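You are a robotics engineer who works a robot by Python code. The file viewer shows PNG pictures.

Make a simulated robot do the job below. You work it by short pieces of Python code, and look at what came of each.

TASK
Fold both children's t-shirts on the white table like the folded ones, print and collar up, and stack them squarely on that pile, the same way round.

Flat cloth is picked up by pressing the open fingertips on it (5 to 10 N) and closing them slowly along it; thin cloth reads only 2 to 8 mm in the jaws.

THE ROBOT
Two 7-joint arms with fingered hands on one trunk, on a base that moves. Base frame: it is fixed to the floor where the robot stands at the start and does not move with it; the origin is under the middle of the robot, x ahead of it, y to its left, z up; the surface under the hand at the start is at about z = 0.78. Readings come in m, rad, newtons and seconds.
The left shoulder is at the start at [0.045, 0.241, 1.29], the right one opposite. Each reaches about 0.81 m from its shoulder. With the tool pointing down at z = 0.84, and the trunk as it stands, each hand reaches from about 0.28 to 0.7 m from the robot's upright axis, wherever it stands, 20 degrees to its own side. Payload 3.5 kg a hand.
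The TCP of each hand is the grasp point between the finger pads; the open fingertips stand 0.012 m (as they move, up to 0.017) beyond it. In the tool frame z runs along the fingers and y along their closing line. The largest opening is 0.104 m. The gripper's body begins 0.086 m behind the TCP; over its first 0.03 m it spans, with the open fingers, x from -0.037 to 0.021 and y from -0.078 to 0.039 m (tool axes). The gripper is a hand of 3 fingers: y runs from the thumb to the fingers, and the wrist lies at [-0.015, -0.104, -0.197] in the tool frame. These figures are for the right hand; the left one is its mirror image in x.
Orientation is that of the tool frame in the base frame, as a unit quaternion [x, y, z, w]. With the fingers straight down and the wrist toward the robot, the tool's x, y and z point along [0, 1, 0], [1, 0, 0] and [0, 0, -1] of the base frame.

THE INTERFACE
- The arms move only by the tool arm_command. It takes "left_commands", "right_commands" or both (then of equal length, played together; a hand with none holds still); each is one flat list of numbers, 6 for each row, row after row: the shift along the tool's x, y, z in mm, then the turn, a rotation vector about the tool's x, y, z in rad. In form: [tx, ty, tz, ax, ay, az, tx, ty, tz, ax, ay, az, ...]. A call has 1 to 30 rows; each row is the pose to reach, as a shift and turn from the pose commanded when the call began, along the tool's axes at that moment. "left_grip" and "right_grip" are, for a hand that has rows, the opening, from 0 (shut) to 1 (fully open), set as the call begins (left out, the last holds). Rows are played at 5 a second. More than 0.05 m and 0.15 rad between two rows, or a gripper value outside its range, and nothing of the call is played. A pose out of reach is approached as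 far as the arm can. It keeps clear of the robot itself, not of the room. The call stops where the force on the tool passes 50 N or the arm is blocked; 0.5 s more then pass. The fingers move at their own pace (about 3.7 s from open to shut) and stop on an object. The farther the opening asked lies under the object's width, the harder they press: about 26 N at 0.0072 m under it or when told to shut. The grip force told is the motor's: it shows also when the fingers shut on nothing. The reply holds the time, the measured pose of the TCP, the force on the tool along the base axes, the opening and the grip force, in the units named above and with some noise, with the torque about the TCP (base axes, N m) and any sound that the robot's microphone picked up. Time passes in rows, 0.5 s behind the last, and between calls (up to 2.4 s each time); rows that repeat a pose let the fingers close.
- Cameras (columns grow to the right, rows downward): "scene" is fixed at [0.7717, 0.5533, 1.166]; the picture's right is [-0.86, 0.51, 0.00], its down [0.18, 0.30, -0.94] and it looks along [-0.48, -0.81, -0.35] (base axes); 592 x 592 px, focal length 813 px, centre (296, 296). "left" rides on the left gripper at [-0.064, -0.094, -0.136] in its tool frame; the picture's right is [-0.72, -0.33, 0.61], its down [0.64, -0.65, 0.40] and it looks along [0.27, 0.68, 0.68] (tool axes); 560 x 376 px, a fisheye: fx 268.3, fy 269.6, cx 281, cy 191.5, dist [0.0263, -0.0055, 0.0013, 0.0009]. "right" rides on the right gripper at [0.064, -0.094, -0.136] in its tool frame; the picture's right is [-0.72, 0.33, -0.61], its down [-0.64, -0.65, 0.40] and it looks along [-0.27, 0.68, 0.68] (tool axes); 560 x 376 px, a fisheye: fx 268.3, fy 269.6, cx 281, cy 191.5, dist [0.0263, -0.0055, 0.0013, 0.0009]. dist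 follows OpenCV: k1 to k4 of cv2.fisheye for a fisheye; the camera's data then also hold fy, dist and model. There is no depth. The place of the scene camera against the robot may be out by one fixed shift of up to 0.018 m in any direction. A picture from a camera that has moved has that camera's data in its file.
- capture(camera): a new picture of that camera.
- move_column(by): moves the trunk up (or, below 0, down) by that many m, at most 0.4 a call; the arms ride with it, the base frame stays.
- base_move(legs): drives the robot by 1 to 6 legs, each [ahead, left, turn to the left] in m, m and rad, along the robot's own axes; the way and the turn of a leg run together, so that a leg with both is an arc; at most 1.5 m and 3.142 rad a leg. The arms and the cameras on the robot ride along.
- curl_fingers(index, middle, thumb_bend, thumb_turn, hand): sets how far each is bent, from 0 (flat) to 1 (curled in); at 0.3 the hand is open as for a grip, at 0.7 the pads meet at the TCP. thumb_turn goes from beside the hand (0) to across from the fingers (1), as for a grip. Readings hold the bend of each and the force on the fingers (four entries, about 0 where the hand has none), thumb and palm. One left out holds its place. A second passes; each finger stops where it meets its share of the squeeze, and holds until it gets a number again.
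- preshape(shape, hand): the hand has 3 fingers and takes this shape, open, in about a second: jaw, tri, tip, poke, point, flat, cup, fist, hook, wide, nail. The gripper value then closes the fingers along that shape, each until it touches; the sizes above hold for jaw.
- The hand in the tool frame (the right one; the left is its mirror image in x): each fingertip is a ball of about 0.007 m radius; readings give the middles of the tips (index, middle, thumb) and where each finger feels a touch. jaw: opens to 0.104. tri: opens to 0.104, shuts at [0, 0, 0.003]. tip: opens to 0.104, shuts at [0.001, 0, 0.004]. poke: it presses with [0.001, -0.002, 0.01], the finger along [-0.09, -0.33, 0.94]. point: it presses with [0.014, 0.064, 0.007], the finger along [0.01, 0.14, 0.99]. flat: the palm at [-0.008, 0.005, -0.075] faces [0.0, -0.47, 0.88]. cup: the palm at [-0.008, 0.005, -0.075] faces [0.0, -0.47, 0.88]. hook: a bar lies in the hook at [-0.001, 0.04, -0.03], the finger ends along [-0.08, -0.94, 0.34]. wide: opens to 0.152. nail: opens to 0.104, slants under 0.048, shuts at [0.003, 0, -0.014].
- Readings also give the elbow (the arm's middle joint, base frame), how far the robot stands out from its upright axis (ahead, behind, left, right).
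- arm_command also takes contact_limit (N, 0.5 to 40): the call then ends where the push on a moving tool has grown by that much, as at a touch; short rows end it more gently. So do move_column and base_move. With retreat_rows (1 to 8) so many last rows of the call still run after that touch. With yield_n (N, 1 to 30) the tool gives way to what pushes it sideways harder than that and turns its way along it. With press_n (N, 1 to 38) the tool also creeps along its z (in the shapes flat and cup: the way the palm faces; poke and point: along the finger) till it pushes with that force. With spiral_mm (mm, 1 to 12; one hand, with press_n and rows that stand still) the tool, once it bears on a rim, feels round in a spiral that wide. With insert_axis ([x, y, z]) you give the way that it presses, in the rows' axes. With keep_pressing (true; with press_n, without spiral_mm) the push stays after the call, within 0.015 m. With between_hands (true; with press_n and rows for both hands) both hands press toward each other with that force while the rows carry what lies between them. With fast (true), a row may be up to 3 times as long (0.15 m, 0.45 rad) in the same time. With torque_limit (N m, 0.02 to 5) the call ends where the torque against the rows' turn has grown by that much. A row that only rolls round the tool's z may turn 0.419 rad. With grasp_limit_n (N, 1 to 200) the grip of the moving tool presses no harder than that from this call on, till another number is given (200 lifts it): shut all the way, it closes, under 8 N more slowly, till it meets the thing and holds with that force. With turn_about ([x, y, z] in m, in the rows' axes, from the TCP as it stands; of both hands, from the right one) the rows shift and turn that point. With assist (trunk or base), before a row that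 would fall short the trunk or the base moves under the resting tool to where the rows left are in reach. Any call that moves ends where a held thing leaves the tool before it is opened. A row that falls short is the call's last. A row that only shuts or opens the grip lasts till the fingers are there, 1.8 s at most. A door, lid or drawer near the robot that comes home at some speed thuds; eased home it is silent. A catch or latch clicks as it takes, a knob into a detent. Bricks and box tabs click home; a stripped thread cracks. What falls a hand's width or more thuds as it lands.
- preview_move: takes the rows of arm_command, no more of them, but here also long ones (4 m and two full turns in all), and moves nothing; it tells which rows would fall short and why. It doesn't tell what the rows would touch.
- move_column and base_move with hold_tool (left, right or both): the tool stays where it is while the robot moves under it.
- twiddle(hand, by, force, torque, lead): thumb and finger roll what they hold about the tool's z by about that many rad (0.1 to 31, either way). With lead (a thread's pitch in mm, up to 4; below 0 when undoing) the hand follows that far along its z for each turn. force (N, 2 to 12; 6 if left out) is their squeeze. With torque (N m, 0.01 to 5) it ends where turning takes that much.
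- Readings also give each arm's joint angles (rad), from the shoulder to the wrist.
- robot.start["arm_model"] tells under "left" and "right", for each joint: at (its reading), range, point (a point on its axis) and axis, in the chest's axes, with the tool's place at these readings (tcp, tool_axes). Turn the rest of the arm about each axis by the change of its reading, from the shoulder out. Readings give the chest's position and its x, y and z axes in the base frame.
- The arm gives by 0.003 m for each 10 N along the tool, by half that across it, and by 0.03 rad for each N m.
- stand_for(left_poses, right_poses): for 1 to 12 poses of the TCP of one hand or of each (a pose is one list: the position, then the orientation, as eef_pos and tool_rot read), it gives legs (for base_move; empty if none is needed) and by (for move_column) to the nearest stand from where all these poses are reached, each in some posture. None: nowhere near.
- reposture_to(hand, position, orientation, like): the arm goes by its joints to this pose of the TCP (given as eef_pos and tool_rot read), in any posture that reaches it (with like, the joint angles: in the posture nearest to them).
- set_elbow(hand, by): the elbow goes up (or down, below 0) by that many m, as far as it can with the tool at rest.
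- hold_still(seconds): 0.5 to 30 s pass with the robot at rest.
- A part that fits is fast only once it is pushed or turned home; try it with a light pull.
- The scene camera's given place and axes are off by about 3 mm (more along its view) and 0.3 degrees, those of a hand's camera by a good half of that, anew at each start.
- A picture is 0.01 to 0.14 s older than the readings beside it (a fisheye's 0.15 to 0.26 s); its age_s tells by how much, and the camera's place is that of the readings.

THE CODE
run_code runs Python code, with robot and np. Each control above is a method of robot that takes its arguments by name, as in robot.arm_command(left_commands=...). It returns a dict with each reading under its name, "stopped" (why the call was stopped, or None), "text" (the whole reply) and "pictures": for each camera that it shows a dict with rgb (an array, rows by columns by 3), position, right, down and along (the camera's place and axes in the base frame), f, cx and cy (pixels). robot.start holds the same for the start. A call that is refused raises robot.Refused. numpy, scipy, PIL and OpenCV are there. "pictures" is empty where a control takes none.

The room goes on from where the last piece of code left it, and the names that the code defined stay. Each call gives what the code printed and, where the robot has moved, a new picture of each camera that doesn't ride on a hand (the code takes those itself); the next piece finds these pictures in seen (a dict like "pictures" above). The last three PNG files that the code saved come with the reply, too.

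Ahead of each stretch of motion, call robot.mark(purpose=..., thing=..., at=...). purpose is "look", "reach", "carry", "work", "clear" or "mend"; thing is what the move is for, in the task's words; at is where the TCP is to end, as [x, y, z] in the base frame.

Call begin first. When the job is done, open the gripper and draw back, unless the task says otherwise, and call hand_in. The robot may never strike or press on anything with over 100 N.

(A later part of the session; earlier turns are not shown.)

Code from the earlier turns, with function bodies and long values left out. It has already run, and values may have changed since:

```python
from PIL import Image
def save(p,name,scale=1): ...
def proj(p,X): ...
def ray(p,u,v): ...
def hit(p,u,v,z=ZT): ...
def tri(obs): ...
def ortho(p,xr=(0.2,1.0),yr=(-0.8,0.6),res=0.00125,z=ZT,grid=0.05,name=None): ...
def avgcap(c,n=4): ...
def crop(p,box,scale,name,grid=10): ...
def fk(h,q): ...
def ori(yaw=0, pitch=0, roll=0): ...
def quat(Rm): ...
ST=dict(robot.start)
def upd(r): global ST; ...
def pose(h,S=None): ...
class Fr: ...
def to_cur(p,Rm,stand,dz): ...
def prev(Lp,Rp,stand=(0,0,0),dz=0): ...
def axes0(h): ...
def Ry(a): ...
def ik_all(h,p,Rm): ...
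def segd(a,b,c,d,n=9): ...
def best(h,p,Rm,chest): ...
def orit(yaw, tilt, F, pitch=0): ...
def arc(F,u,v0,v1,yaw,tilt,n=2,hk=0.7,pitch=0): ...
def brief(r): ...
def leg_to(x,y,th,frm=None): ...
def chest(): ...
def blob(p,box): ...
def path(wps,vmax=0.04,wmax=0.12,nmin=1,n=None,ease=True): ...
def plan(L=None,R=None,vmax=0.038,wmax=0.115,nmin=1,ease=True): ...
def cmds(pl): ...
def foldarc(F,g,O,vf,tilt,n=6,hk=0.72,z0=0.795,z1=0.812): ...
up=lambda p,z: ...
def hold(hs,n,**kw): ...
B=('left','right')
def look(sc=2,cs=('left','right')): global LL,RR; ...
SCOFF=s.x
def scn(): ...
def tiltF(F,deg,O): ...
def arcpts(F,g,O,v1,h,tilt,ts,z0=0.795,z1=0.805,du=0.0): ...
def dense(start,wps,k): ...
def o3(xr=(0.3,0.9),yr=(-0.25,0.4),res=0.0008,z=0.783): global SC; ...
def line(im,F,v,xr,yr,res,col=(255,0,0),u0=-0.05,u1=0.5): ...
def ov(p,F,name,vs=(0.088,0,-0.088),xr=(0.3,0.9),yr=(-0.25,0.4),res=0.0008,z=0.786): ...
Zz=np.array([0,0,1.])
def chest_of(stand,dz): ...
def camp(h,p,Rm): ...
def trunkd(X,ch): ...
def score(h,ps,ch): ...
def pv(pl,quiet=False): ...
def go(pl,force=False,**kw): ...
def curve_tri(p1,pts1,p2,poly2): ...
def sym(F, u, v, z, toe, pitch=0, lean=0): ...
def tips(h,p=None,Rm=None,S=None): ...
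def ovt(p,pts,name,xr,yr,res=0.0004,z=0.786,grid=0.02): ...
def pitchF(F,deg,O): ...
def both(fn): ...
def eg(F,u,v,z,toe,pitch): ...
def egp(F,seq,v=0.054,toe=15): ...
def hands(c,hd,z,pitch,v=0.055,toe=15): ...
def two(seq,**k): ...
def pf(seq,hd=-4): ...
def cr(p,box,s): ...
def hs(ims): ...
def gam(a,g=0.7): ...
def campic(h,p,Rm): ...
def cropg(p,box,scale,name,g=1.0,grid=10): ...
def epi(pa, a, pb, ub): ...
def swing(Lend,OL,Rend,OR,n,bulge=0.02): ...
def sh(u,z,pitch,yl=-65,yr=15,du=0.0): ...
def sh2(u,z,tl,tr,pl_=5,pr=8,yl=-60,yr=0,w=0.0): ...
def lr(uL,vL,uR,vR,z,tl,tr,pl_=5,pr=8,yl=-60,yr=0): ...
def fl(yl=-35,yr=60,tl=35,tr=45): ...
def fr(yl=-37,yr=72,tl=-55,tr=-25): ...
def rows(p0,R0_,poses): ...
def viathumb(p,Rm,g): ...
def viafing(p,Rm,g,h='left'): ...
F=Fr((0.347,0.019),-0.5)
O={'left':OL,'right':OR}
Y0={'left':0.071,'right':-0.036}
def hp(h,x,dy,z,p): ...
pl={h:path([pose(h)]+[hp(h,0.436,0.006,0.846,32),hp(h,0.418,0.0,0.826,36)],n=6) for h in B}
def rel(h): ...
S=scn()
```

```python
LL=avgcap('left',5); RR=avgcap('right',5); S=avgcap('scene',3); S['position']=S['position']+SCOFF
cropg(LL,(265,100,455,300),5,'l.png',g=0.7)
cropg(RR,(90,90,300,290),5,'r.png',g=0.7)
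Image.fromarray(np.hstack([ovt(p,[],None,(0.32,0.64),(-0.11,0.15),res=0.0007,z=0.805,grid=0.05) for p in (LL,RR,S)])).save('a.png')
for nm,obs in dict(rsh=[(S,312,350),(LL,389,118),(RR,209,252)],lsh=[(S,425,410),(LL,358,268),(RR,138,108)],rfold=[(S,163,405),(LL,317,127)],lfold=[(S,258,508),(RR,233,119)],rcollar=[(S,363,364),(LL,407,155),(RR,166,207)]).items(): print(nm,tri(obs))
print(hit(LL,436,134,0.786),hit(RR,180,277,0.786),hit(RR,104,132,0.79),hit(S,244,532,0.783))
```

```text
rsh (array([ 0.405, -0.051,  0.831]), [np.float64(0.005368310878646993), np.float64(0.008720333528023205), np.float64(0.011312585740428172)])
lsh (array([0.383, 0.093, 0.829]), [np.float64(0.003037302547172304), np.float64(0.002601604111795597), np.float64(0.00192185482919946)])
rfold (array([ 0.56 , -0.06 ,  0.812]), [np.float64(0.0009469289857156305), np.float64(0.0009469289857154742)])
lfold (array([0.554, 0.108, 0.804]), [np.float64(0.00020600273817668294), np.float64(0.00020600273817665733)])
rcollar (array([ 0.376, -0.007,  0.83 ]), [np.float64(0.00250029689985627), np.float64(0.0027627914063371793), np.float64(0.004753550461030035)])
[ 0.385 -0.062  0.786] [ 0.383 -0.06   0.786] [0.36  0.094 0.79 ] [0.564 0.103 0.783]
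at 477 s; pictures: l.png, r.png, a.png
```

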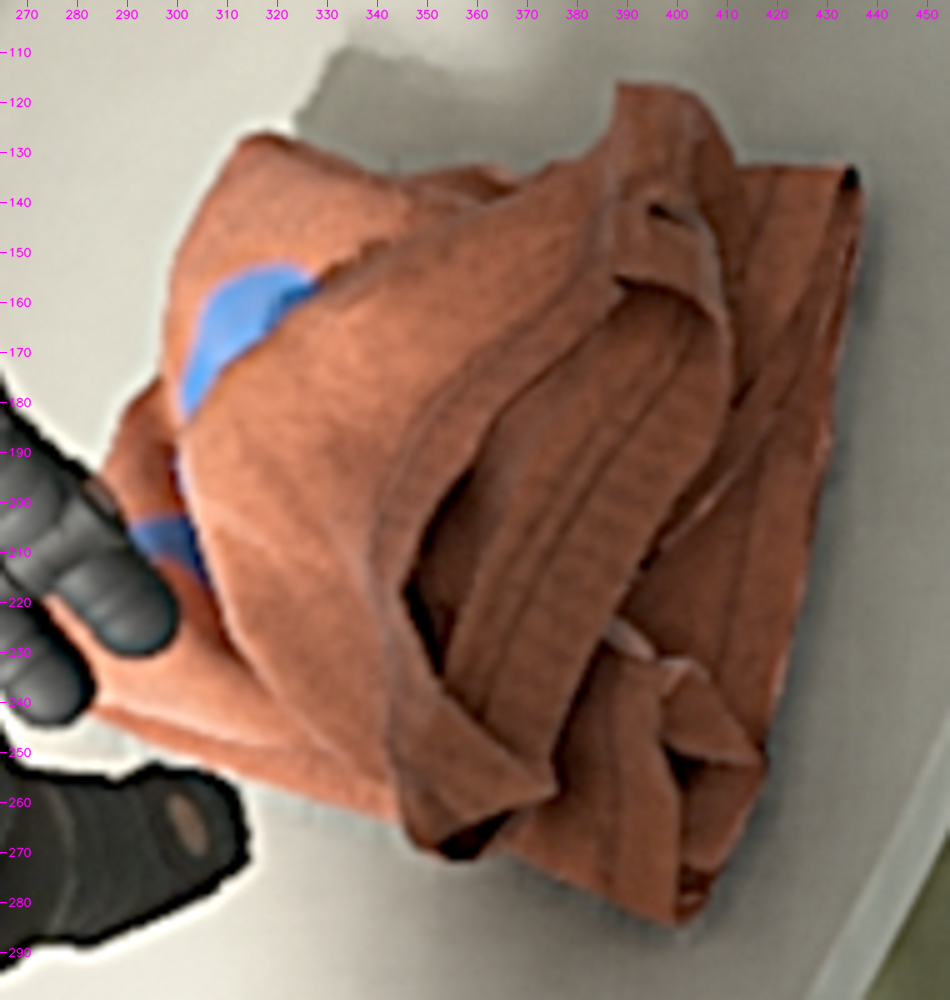

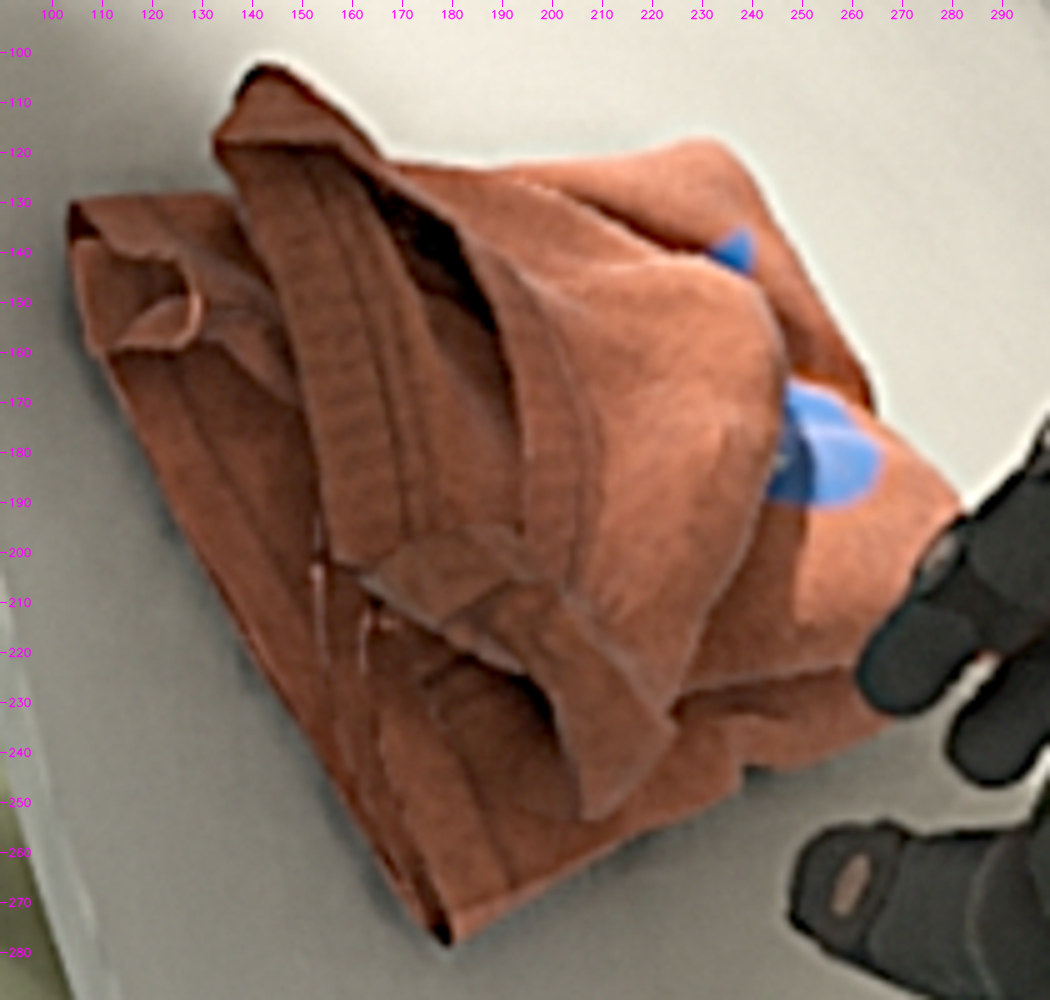

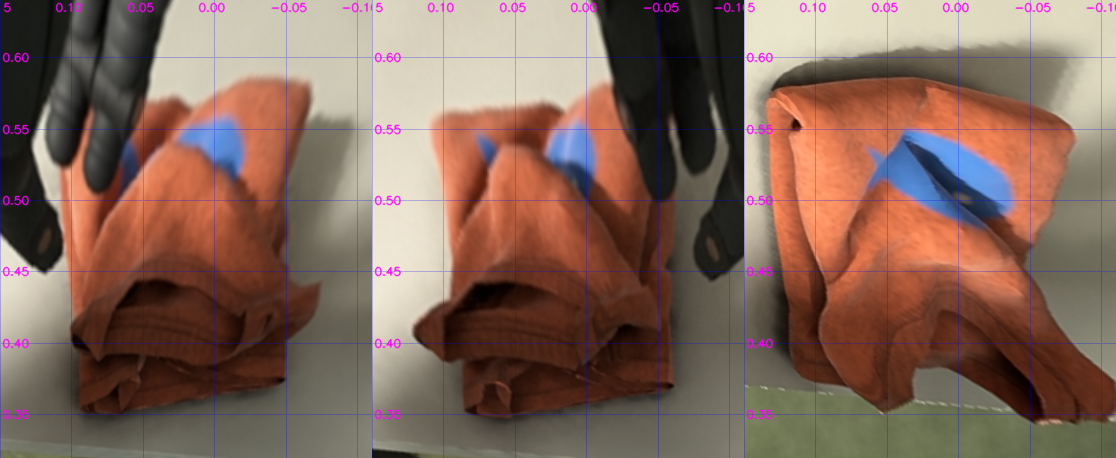

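```python
import itertools
C0=np.array([0.470,0.021,0.80])
cur=(-0.0772,0.0455,-4.5)
res=[]
for st in [cur,(-0.03,0.03,-4.5),(0.0,0.03,-4.5),(0.0,-0.05,-4.5),(0.01,-0.12,-4.5),(-0.03,-0.12,-4.5)]:
    ch=chest_of(st,0.16)
    for h,rngs in (('right',((125,-55),(110,-70),(135,-45),(-55,125))),('left',((-125,55),(-110,70),(-135,45)))):
        for C1 in [(st[0]+0.60,st[1]-0.045),(st[0]+0.60,st[1]+0.02),(st[0]+0.62,st[1]-0.10)]:
            C1=np.r_[C1,0.80]
            for y0,y1 in rngs:
                ps=[(C0+(C1-C0)*min(1,1.3*t),ori(y0+(y1-y0)*t)) for t in np.linspace(0,1,5)]
                res.append((float(round(score(h,ps,ch),2)),st,h,np.round(C1[:2],3).tolist(),y0,y1))
for st in [cur,(-0.03,0.03,-4.5),(0.0,0.03,-4.5),(0.0,-0.05,-4.5),(0.01,-0.12,-4.5),(-0.03,-0.12,-4.5)]:
    for o in sorted([x for x in res if x[1]==st],reverse=True)[:3]: print(o)
ch=chest_of(cur,0.16)
for x,y,hd in [(0.43,0.0,-4),(0.45,0.0,-4),(0.45,-0.03,-4),(0.45,-0.03,20),(0.45,0.0,20),(0.47,-0.04,30)]:
    E=Fr((x,y),hd); ps=[eg(E,0.019,0.054,0.80,15,22),eg(E,0.10,0.054,0.97,15,28)]
    print(x,y,hd,round(score('left',[p[0] for p in ps],ch),2),round(score('right',[p[1] for p in ps],ch),2))
```

```text
(0.28, (-0.0772, 0.0455, -4.5), 'left', [0.523, 0.066], -110, 70)
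(0.27, (-0.0772, 0.0455, -4.5), 'left', [0.523, 0.066], -125, 55)
(0.15, (-0.0772, 0.0455, -4.5), 'right', [0.543, -0.055], 110, -70)
(0.44, (-0.03, 0.03, -4.5), 'left', [0.57, 0.05], -135, 45)
(0.38, (-0.03, 0.03, -4.5), 'left', [0.57, 0.05], -125, 55)
(0.36, (-0.03, 0.03, -4.5), 'right', [0.59, -0.07], 125, -55)
(0.44, (0.0, 0.03, -4.5), 'right', [0.62, -0.07], 135, -45)
(0.44, (0.0, 0.03, -4.5), 'left', [0.6, 0.05], -135, 45)
(0.38, (0.0, 0.03, -4.5), 'left', [0.6, 0.05], -125, 55)
(0.44, (0.0, -0.05, -4.5), 'left', [0.6, -0.03], -135, 45)
(0.38, (0.0, -0.05, -4.5), 'left', [0.6, -0.03], -125, 55)
(0.31, (0.0, -0.05, -4.5), 'right', [0.62, -0.15], 125, -55)
(0.44, (0.01, -0.12, -4.5), 'left', [0.61, -0.1], -135, 45)
(0.38, (0.01, -0.12, -4.5), 'left', [0.61, -0.1], -125, 55)
(0.28, (0.01, -0.12, -4.5), 'left', [0.61, -0.1], -110, 70)
(0.44, (-0.03, -0.12, -4.5), 'left', [0.57, -0.1], -135, 45)
(0.38, (-0.03, -0.12, -4.5), 'left', [0.57, -0.1], -125, 55)
(0.28, (-0.03, -0.12, -4.5), 'left', [0.57, -0.1], -110, 70)
0.43 0.0 -4 0.49 0.48
0.45 0.0 -4 0.56 0.55
0.45 -0.03 -4 0.62 0.52
0.45 -0.03 20 0.38 0.71
0.45 0.0 20 0.39 0.72
0.47 -0.04 30 0.34 0.84
at 477 s; pictures: none, as the robot has not moved
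```

```python
C0=np.array([0.472,0.021,0.80]); C1=np.array([0.605,-0.095,0.80])
robot.mark(purpose='reach',thing='folded orange t-shirt',at=C0.tolist())
r=upd(robot.base_move(legs=[leg_to(0.01,-0.12,-4.5)])); brief(r)
pl=plan(L=[(up(C0,0.885),ori(-112)),(up(C0,0.858),ori(-130))],R=[(np.array([0.43,-0.32,0.95]),ori(24,5))])
print(len(pl['left']))
r=go(pl,left_grip=1.0,right_grip=0.45)
look()
T=tips('left')
Image.fromarray(np.hstack([ovt(p,T,None,(0.32,0.64),(-0.11,0.15),res=0.0007,z=0.815,grid=0.05) for p in (LL,RR,scn())])).save('a.png')
```

```text
t 478.6 stopped: None
  L [ 0.476 -0.064  0.896] F [0.4, -0.4, 0.0] w 0.0189 g 0.1 ff [0.1, 0.1, 0.0, 0.1, 0.0, 0.1] q [ 1.15  0.71 -1.16  2.38  0.48 -1.5   0.93] el [0.337, 0.272, 0.996]
  R [ 0.476 -0.232  0.892] F [0.7, -0.4, -0.4] w 0.0185 g 0.1 ff [0.0, 0.0, 0.0, 0.0, 0.1, 0.0] q [ 1.1   0.67 -1.1   2.3   0.54 -1.38  0.74] el [0.271, -0.551, 0.985]
  base [0.0109, -0.1208, -0.079] chest [0.078, -0.1256, 1.133] [0.978, -0.0782, -0.1935]
18
t 482.7 stopped: None
  L [0.472 0.021 0.858] F [0.3, -0.7, 1.0] w 0.098 g 0.1 ff [0.0, 0.1, 0.0, 0.0, 0.1, 0.0] q [ 1.32  0.77 -1.17  1.63  1.89 -1.55 -1.38] el [0.349, 0.285, 1.037]
  R [ 0.429 -0.32   0.951] F [0.7, 0.8, -0.3] w 0.0463 g 0.1 ff [0.1, 0.0, 0.0, 0.1, 0.1, 0.1] q [ 1.14  1.   -0.83  2.47  0.99 -1.41  0.77] el [0.216, -0.622, 1.039]
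  base [0.0112, -0.1213, -0.079] chest [0.0784, -0.1257, 1.1322] [0.9779, -0.0782, -0.1941]
at 484 s; pictures: scene, l.png, r.png, a.png
```

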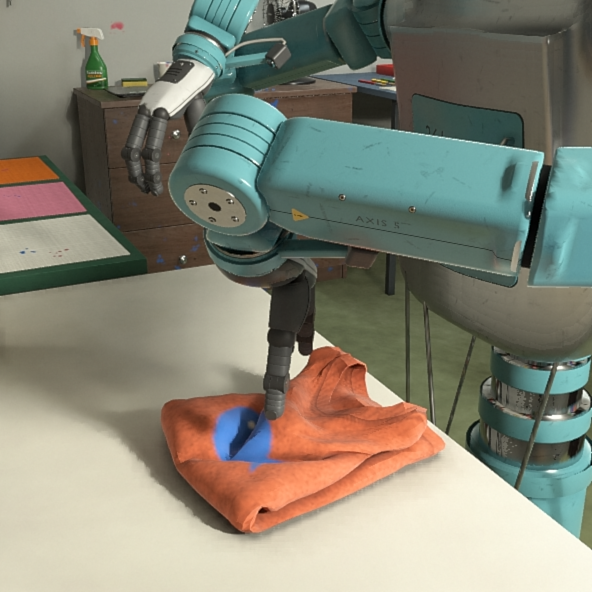

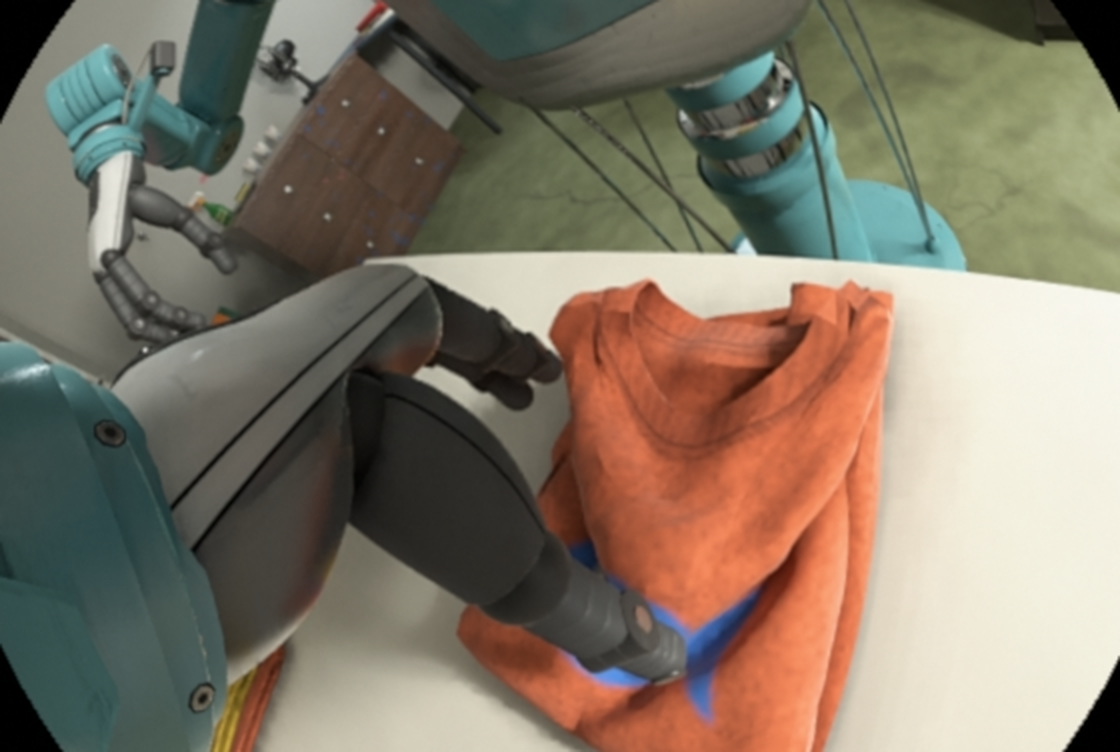

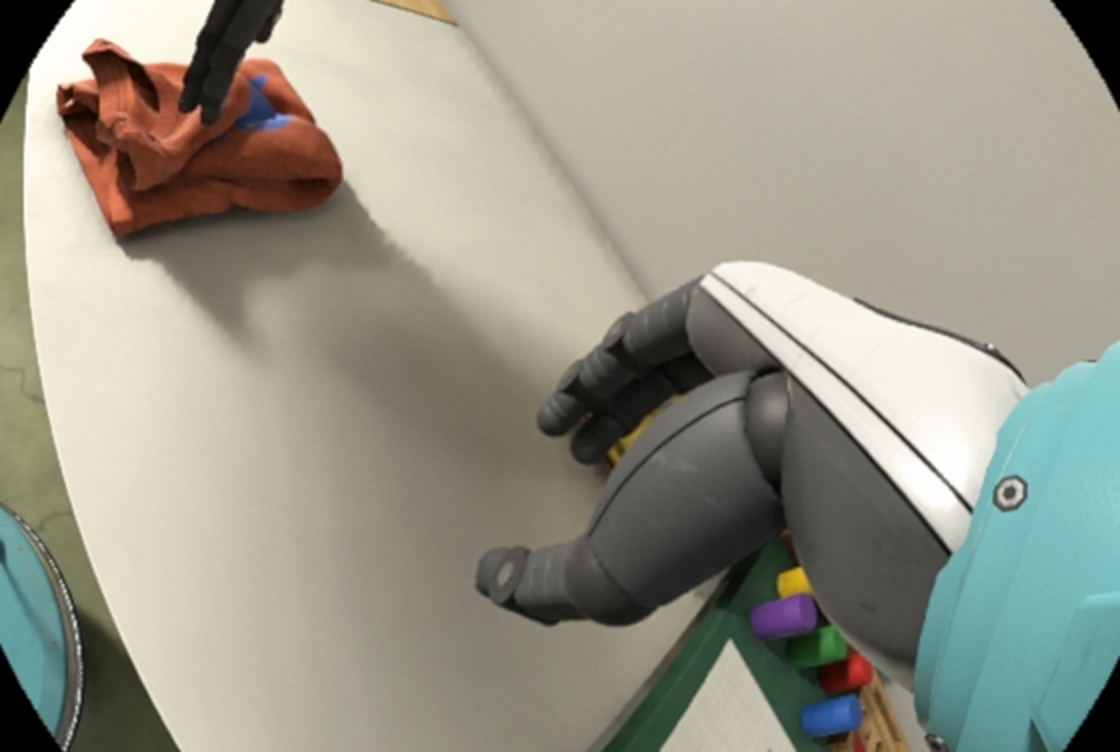

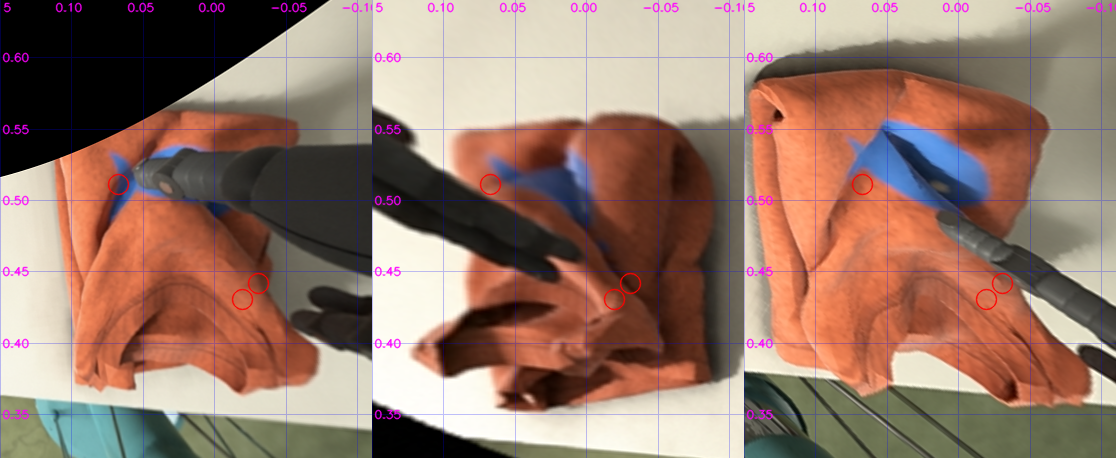

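```python
C0=np.array([0.474,0.028,0.80])
robot.mark(purpose='work',thing='folded orange t-shirt, turn it collar to the wall',at=C1.tolist())
r=go({'left':[(up(C0,z),ori(y)) for z,y in ((0.845,-131.5),(0.829,-133),(0.815,-133),(0.807,-133))]})
r=hold(['left'],4,press_n=5)
z=pose('left')[0][2]-0.0005
spin=[(up(C0+(C1-C0)*min(1,t*1.4),z),ori(-133+186*t)) for t in np.linspace(0,1,29)[1:]]
r=go({'left':spin[:10]},press_n=5)
look(); S=scn(); cropg(S,(0,300,400,590),3,'s.png',g=0.75)
```

```text
t 484.8 stopped: None
  L [0.474 0.028 0.807] F [0.9, 0.0, 0.7] w 0.098 g 0.0 ff [0.0, 0.1, 0.0, 0.1, 0.0, 0.0] q [ 1.24  0.74 -1.19  1.54  1.84 -1.53 -1.53] el [0.345, 0.277, 1.016]
  R [ 0.43  -0.32   0.951] F [0.7, 0.9, -0.6] w 0.0463 g 0.0 ff [0.1, 0.0, 0.1, 0.0, 0.0, 0.1] q [ 1.14  1.   -0.83  2.47  0.99 -1.41  0.77] el [0.216, -0.622, 1.039]
  base [0.0112, -0.1213, -0.079] chest [0.0785, -0.1257, 1.1322] [0.9778, -0.0782, -0.1942]
t 486.0 stopped: None
  L [0.474 0.028 0.803] F [1.1, -0.4, 2.1] w 0.0982 g 0.0 ff [0.0, 0.0, 0.0, 0.1, 0.0, 0.0] q [ 1.23  0.73 -1.19  1.53  1.84 -1.52 -1.54] el [0.345, 0.277, 1.015]
  R [ 0.43  -0.32   0.951] F [0.6, 0.6, -0.2] w 0.0463 g 0.1 ff [0.0, 0.0, 0.1, 0.0, 0.1, 0.0] q [ 1.14  1.   -0.83  2.47  0.99 -1.41  0.77] el [0.216, -0.622, 1.039]
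  base [0.0112, -0.1213, -0.079] chest [0.0784, -0.1257, 1.1322] [0.9779, -0.0782, -0.1941]
t 488.6 stopped: None
  L [ 0.539 -0.035  0.802] F [-1.3, 0.4, 4.0] w 0.0972 g 0.0 ff [0.0, 0.1, 0.0, 0.0, 0.0, 0.0] q [ 1.15  0.76 -1.16  1.74  1.28 -0.97 -0.24] el [0.332, 0.284, 1.0]
  R [ 0.429 -0.32   0.951] F [0.4, 0.8, -0.6] w 0.0463 g 0.0 ff [0.0, 0.1, 0.1, 0.0, 0.1, 0.1] q [ 1.14  1.   -0.83  2.47  0.99 -1.41  0.77] el [0.216, -0.622, 1.039]
  base [0.0112, -0.1213, -0.079] chest [0.0781, -0.1256, 1.1322] [0.9779, -0.0782, -0.1938]
at 489 s; pictures: scene, l.png, r.png, s.png
```

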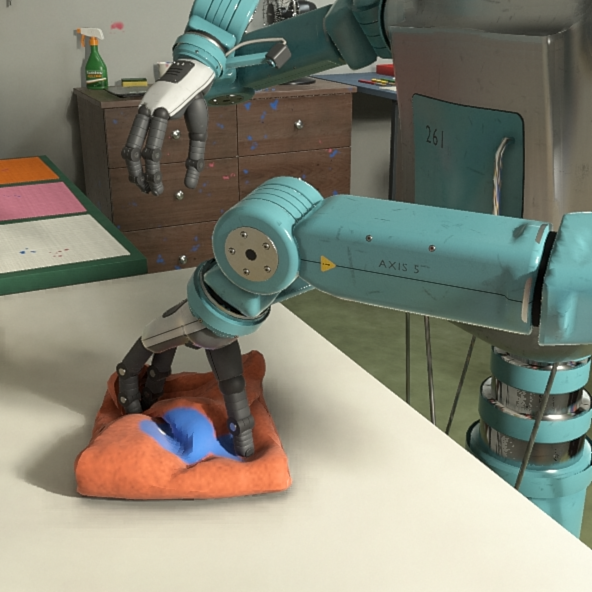

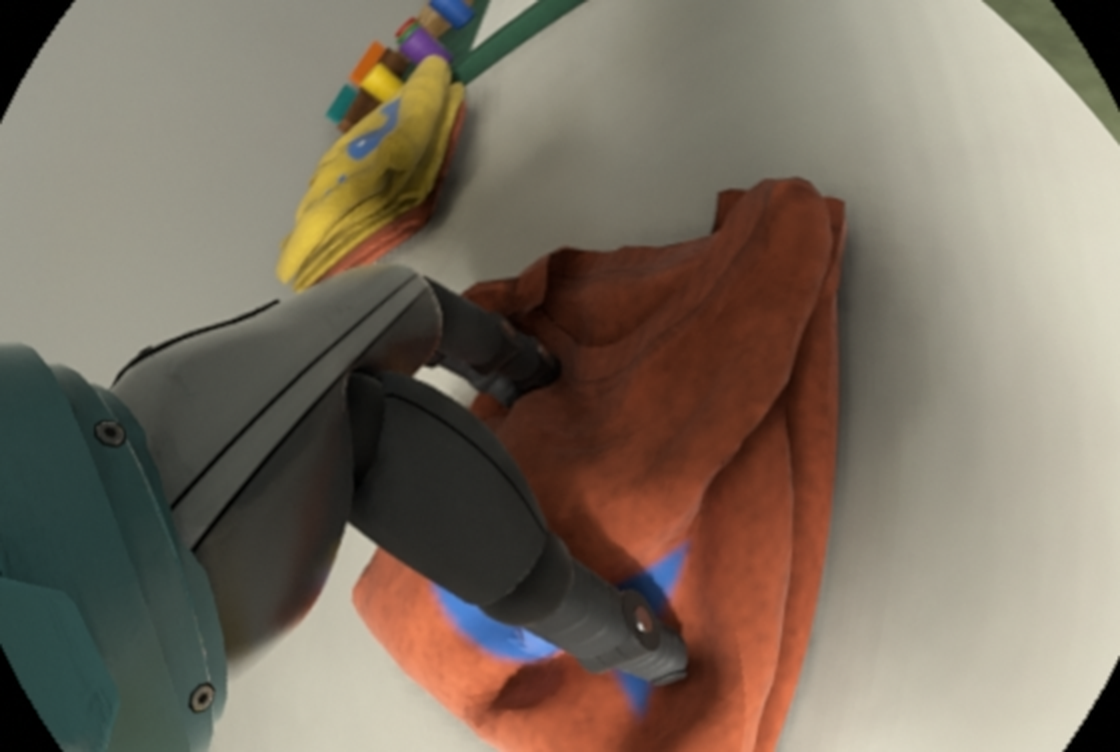

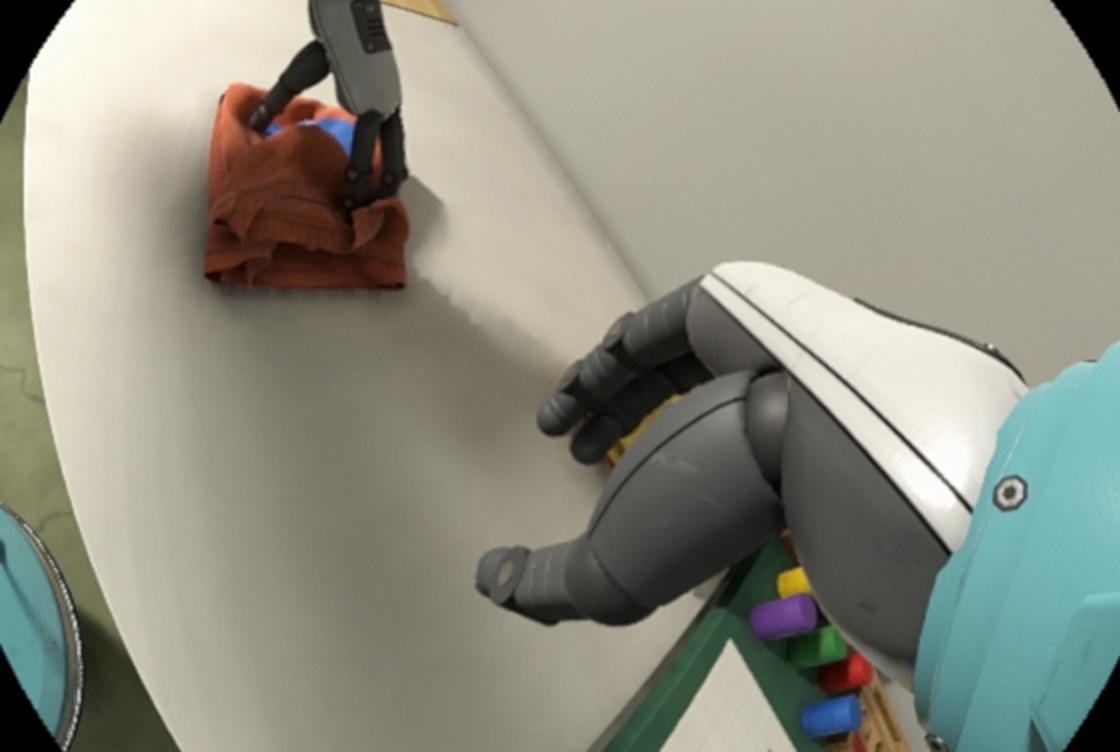

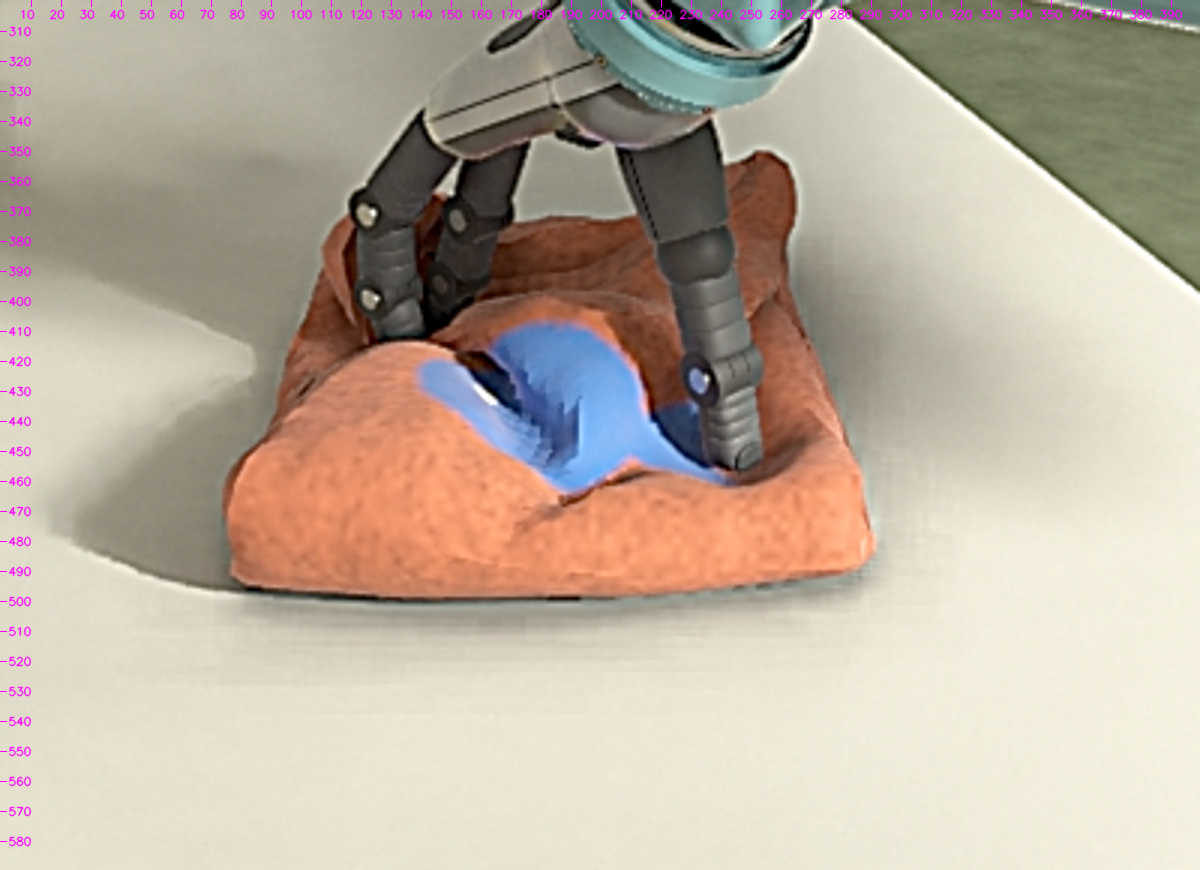

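```python
a_,b_=hit(S,79,494,0.784),hit(S,286,489,0.784); print(a_,b_,np.degrees(np.arctan2(*(b_-a_)[1::-1]))-90,np.linalg.norm(b_-a_))
z=pose('left')[0][2]
r=go({'left':[(up(p,z),Rm) for p,Rm in spin[10:]]},press_n=5)
look(); S=scn(); cropg(S,(0,300,400,590),3,'s.png',g=0.75)
```

```text
[ 0.656 -0.007  0.784] [0.509 0.072 0.784] 61.78686619516452 0.16632851861577416
t 495.7 stopped: None
  L [ 0.606 -0.095  0.8  ] F [1.5, -0.9, 5.1] w 0.0905 g 0.1 ff [0.0, 0.0, 0.0, 0.0, 0.0, 0.0] q [ 1.13 -0.05 -0.99  1.15  0.07 -1.94  1.73] el [0.365, 0.052, 0.964]
  R [ 0.43  -0.32   0.951] F [0.7, 0.8, -0.2] w 0.0463 g 0.1 ff [0.0, 0.0, 0.0, 0.1, 0.1, 0.0] q [ 1.14  1.   -0.83  2.47  0.99 -1.41  0.77] el [0.216, -0.622, 1.039]
  base [0.0112, -0.1213, -0.079] chest [0.0783, -0.126, 1.1322] [0.9779, -0.0782, -0.194]
at 497 s; pictures: scene, l.png, r.png, s.png
```

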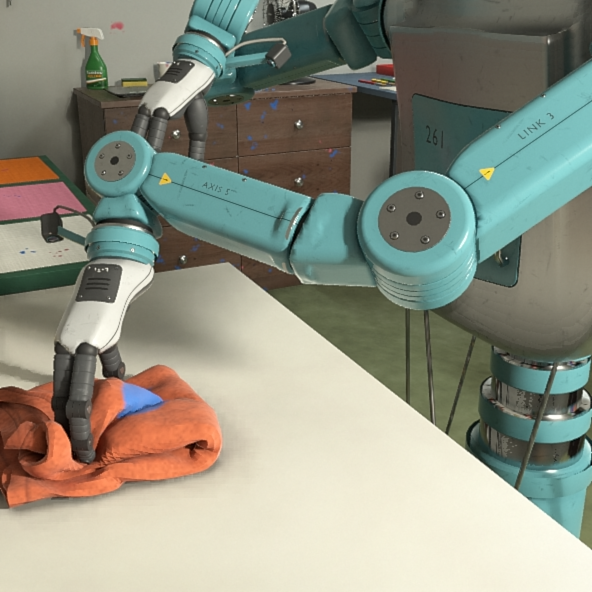

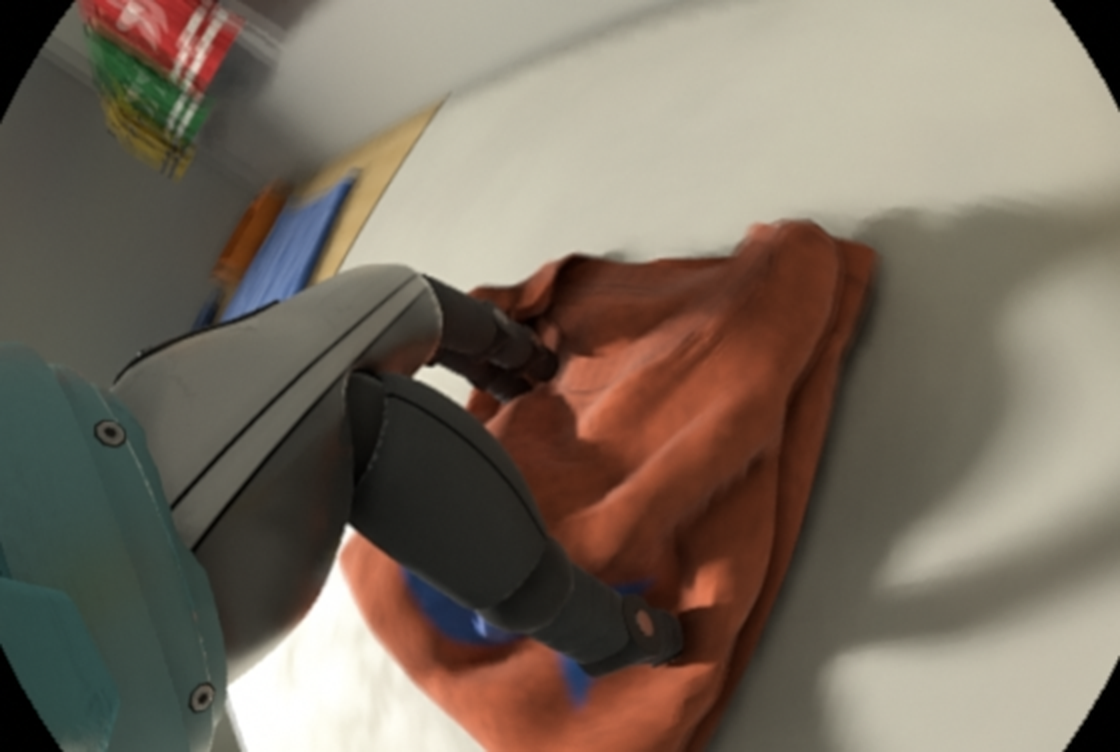

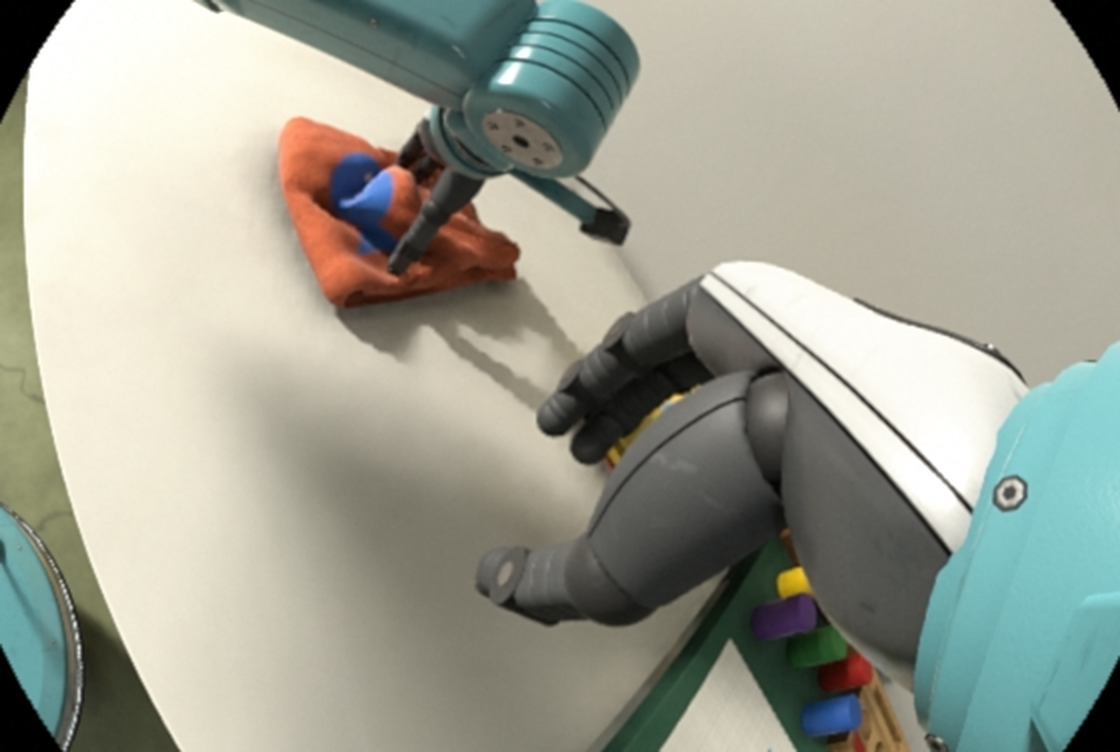

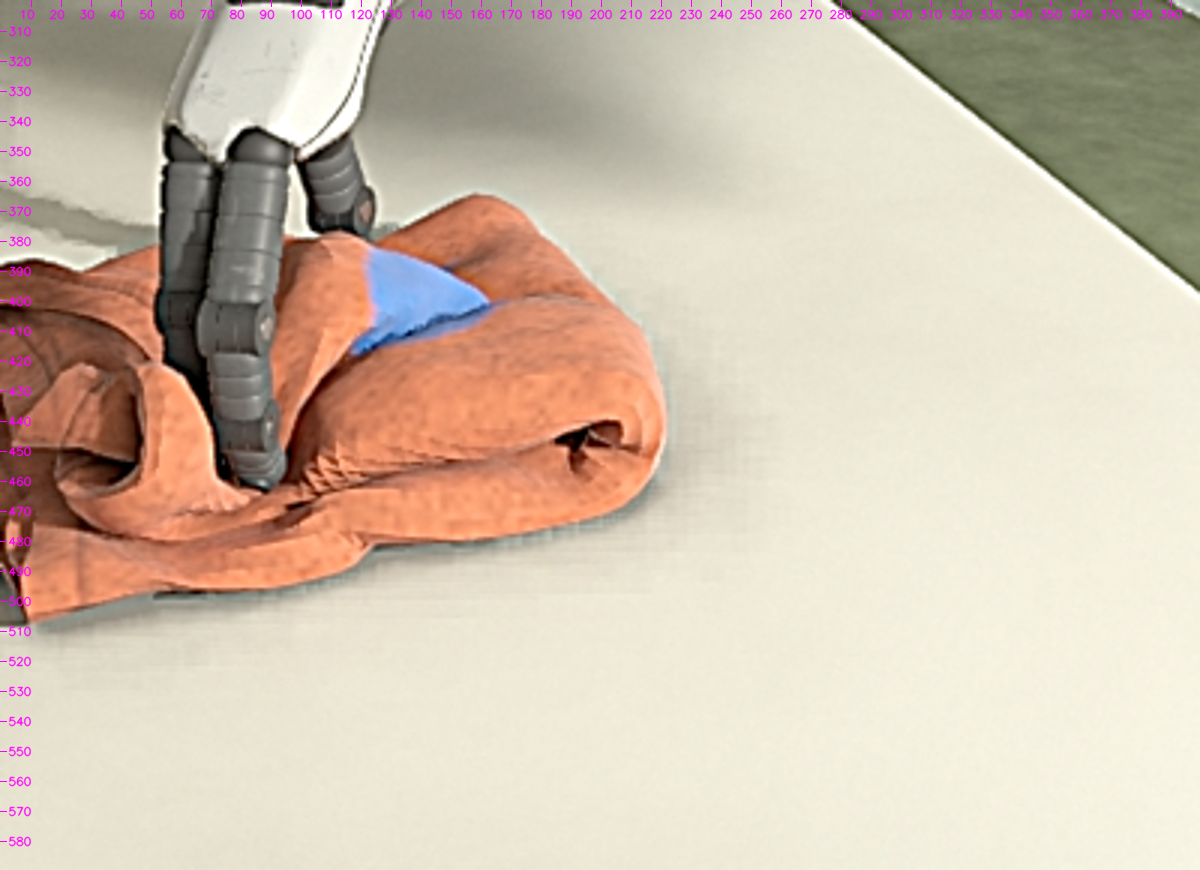

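```python
cR=hit(RR,170,153,0.784); cL=hit(S,217,458,0.79); print(cR,cL)
e=cL-cR; hd=np.degrees(np.arctan2(e[1],e[0]))-90; print(hd,np.linalg.norm(e))
E=Fr(((cL+cR)/2)[:2],hd)
robot.mark(purpose='reach',thing='folded orange t-shirt, folded edge',at=E(0.02,0.052,0.803).tolist())
p,Rm=pose('left')
a=eg(E,-0.012,0.062,0.885,17,20)
pl=plan(L=[(p+0.03*Zz,ori(53)),(p+[-0.005,0.005,0.065],ori(46)),(np.array([0.55,-0.05,0.89]),ori(8,8)),a[0]],R=[(np.array([0.44,-0.26,0.93]),ori(20,10)),a[1]],wmax=0.125,vmax=0.025)
print(len(pl['left']))
r=go(pl)
look(); S=scn()
Image.fromarray(np.hstack([ovt(p,[],None,(0.46,0.76),(-0.23,0.04),res=0.0007,z=0.805,grid=0.05) for p in (LL,RR,S)])).save('a.png')
```

```text
[ 0.517 -0.154  0.784] [0.541 0.01  0.79 ]
-8.273624215431113 0.16590371899794726
15
t 500.2 stopped: None
  L [ 0.525 -0.009  0.883] F [-0.1, -0.8, -0.2] w 0.0972 g 0.1 ff [0.1, 0.0, 0.1, 0.1, 0.0, 0.0] q [ 1.23  1.02 -1.36  2.32  0.32 -1.03  1.17] el [0.295, 0.342, 1.042]
  R [ 0.509 -0.132  0.884] F [0.7, -0.2, -0.4] w 0.0463 g 0.1 ff [0.0, 0.1, 0.0, 0.0, 0.1, 0.0] q [ 1.1   0.26 -1.28  2.07  0.05 -1.62  1.17] el [0.315, -0.436, 0.951]
  base [0.0112, -0.1213, -0.079] chest [0.0784, -0.1259, 1.1324] [0.9779, -0.0782, -0.194]
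at 501 s; pictures: scene, l.png, r.png, a.png
```

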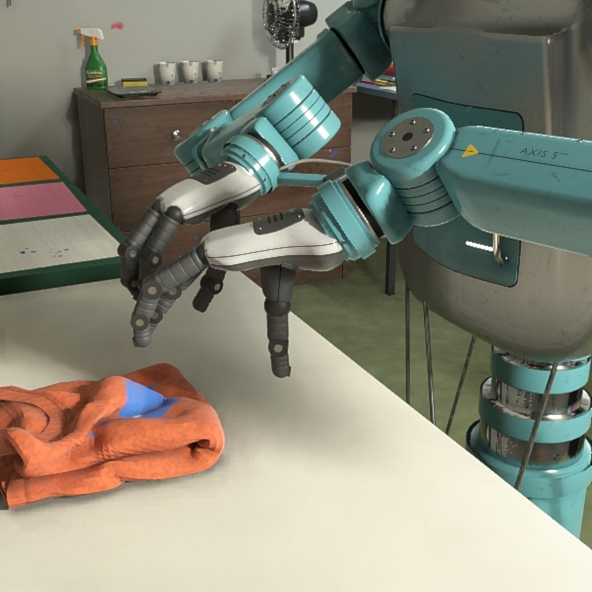

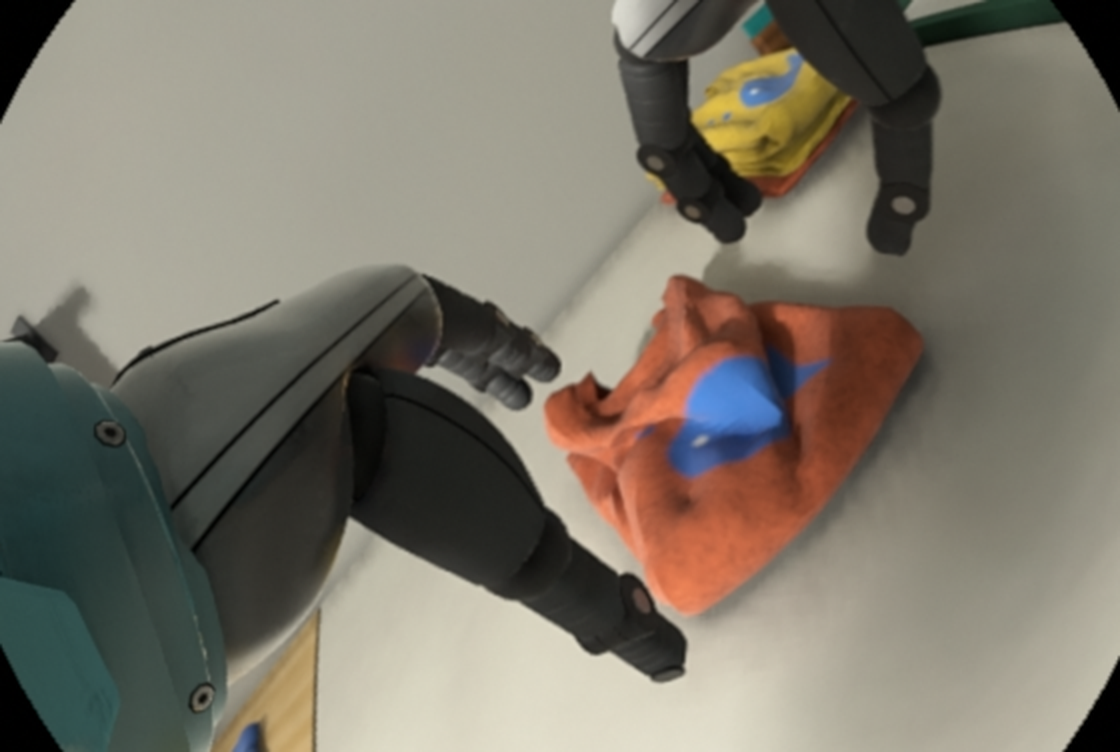

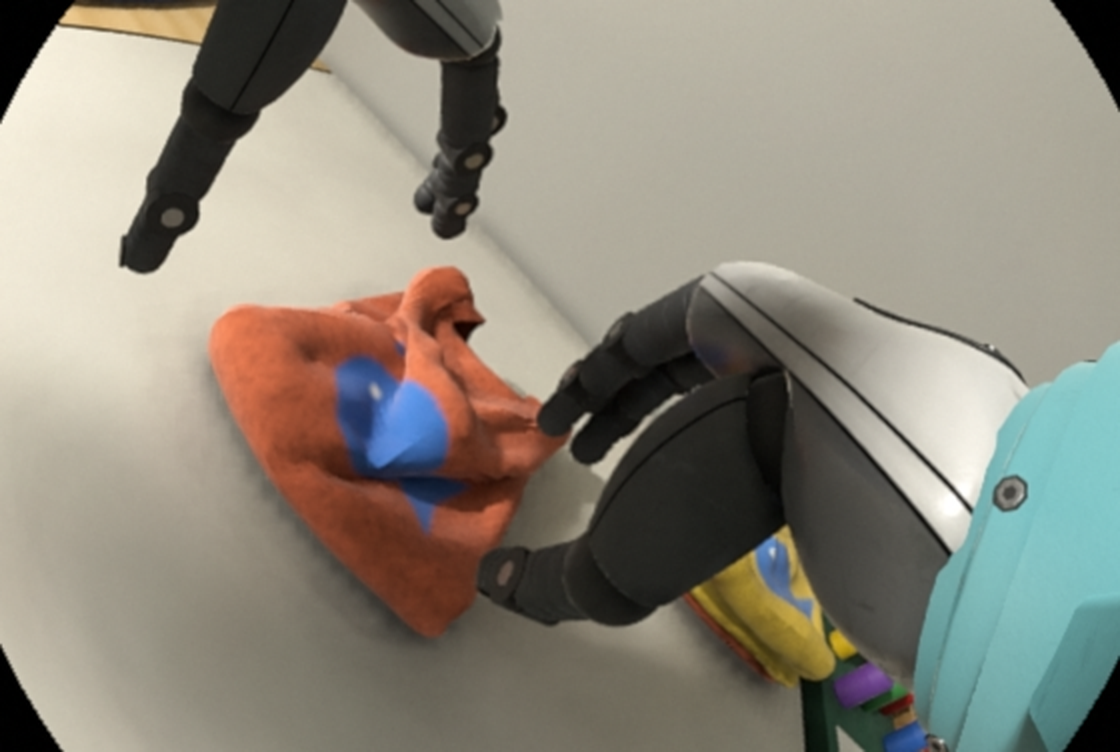

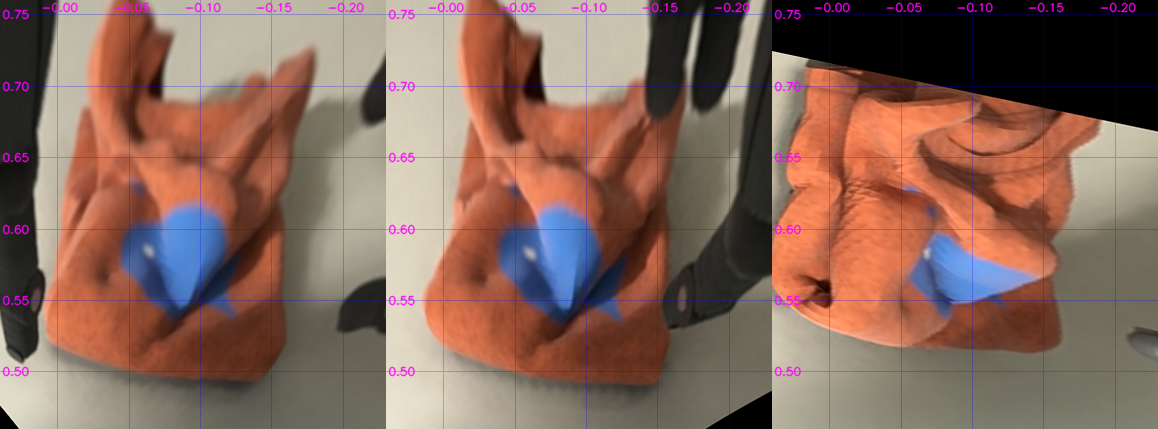

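```python
LL=avgcap('left',4); RR=avgcap('right',4)
print(tri([(LL,347,306),(RR,106,175)]),tri([(LL,461,174),(RR,216,317)]))
E=Fr((0.516,-0.074),-9)
g=eg(E,0.018,0.054,0.802,15,22)
S2=dict(ST); S2['left_fingertips']=[[-t[0],t[1],t[2]] for t in ST['right_fingertips']]
T=np.r_[tips('left',*g[0],S=S2),tips('right',*g[1])]; print(T)
Image.fromarray(np.hstack([ovt(p,T,None,(0.46,0.62),(-0.19,0.04),res=0.0004,z=0.792,grid=0.02) for p in (LL,RR)])).save('a.png')
```

```text
(array([0.533, 0.005, 0.79 ]), [np.float64(0.00028295722904878636), np.float64(0.0002829572290490738)]) (array([ 0.512, -0.158,  0.779]), [np.float64(0.0009819441513747153), np.float64(0.0009819441513747723)])
[[ 0.566 -0.041  0.809]
 [ 0.573 -0.025  0.81 ]
 [ 0.517 -0.012  0.788]
 [ 0.553 -0.121  0.809]
 [ 0.555 -0.138  0.81 ]
 [ 0.498 -0.133  0.788]]
at 503 s; pictures: a.png
```

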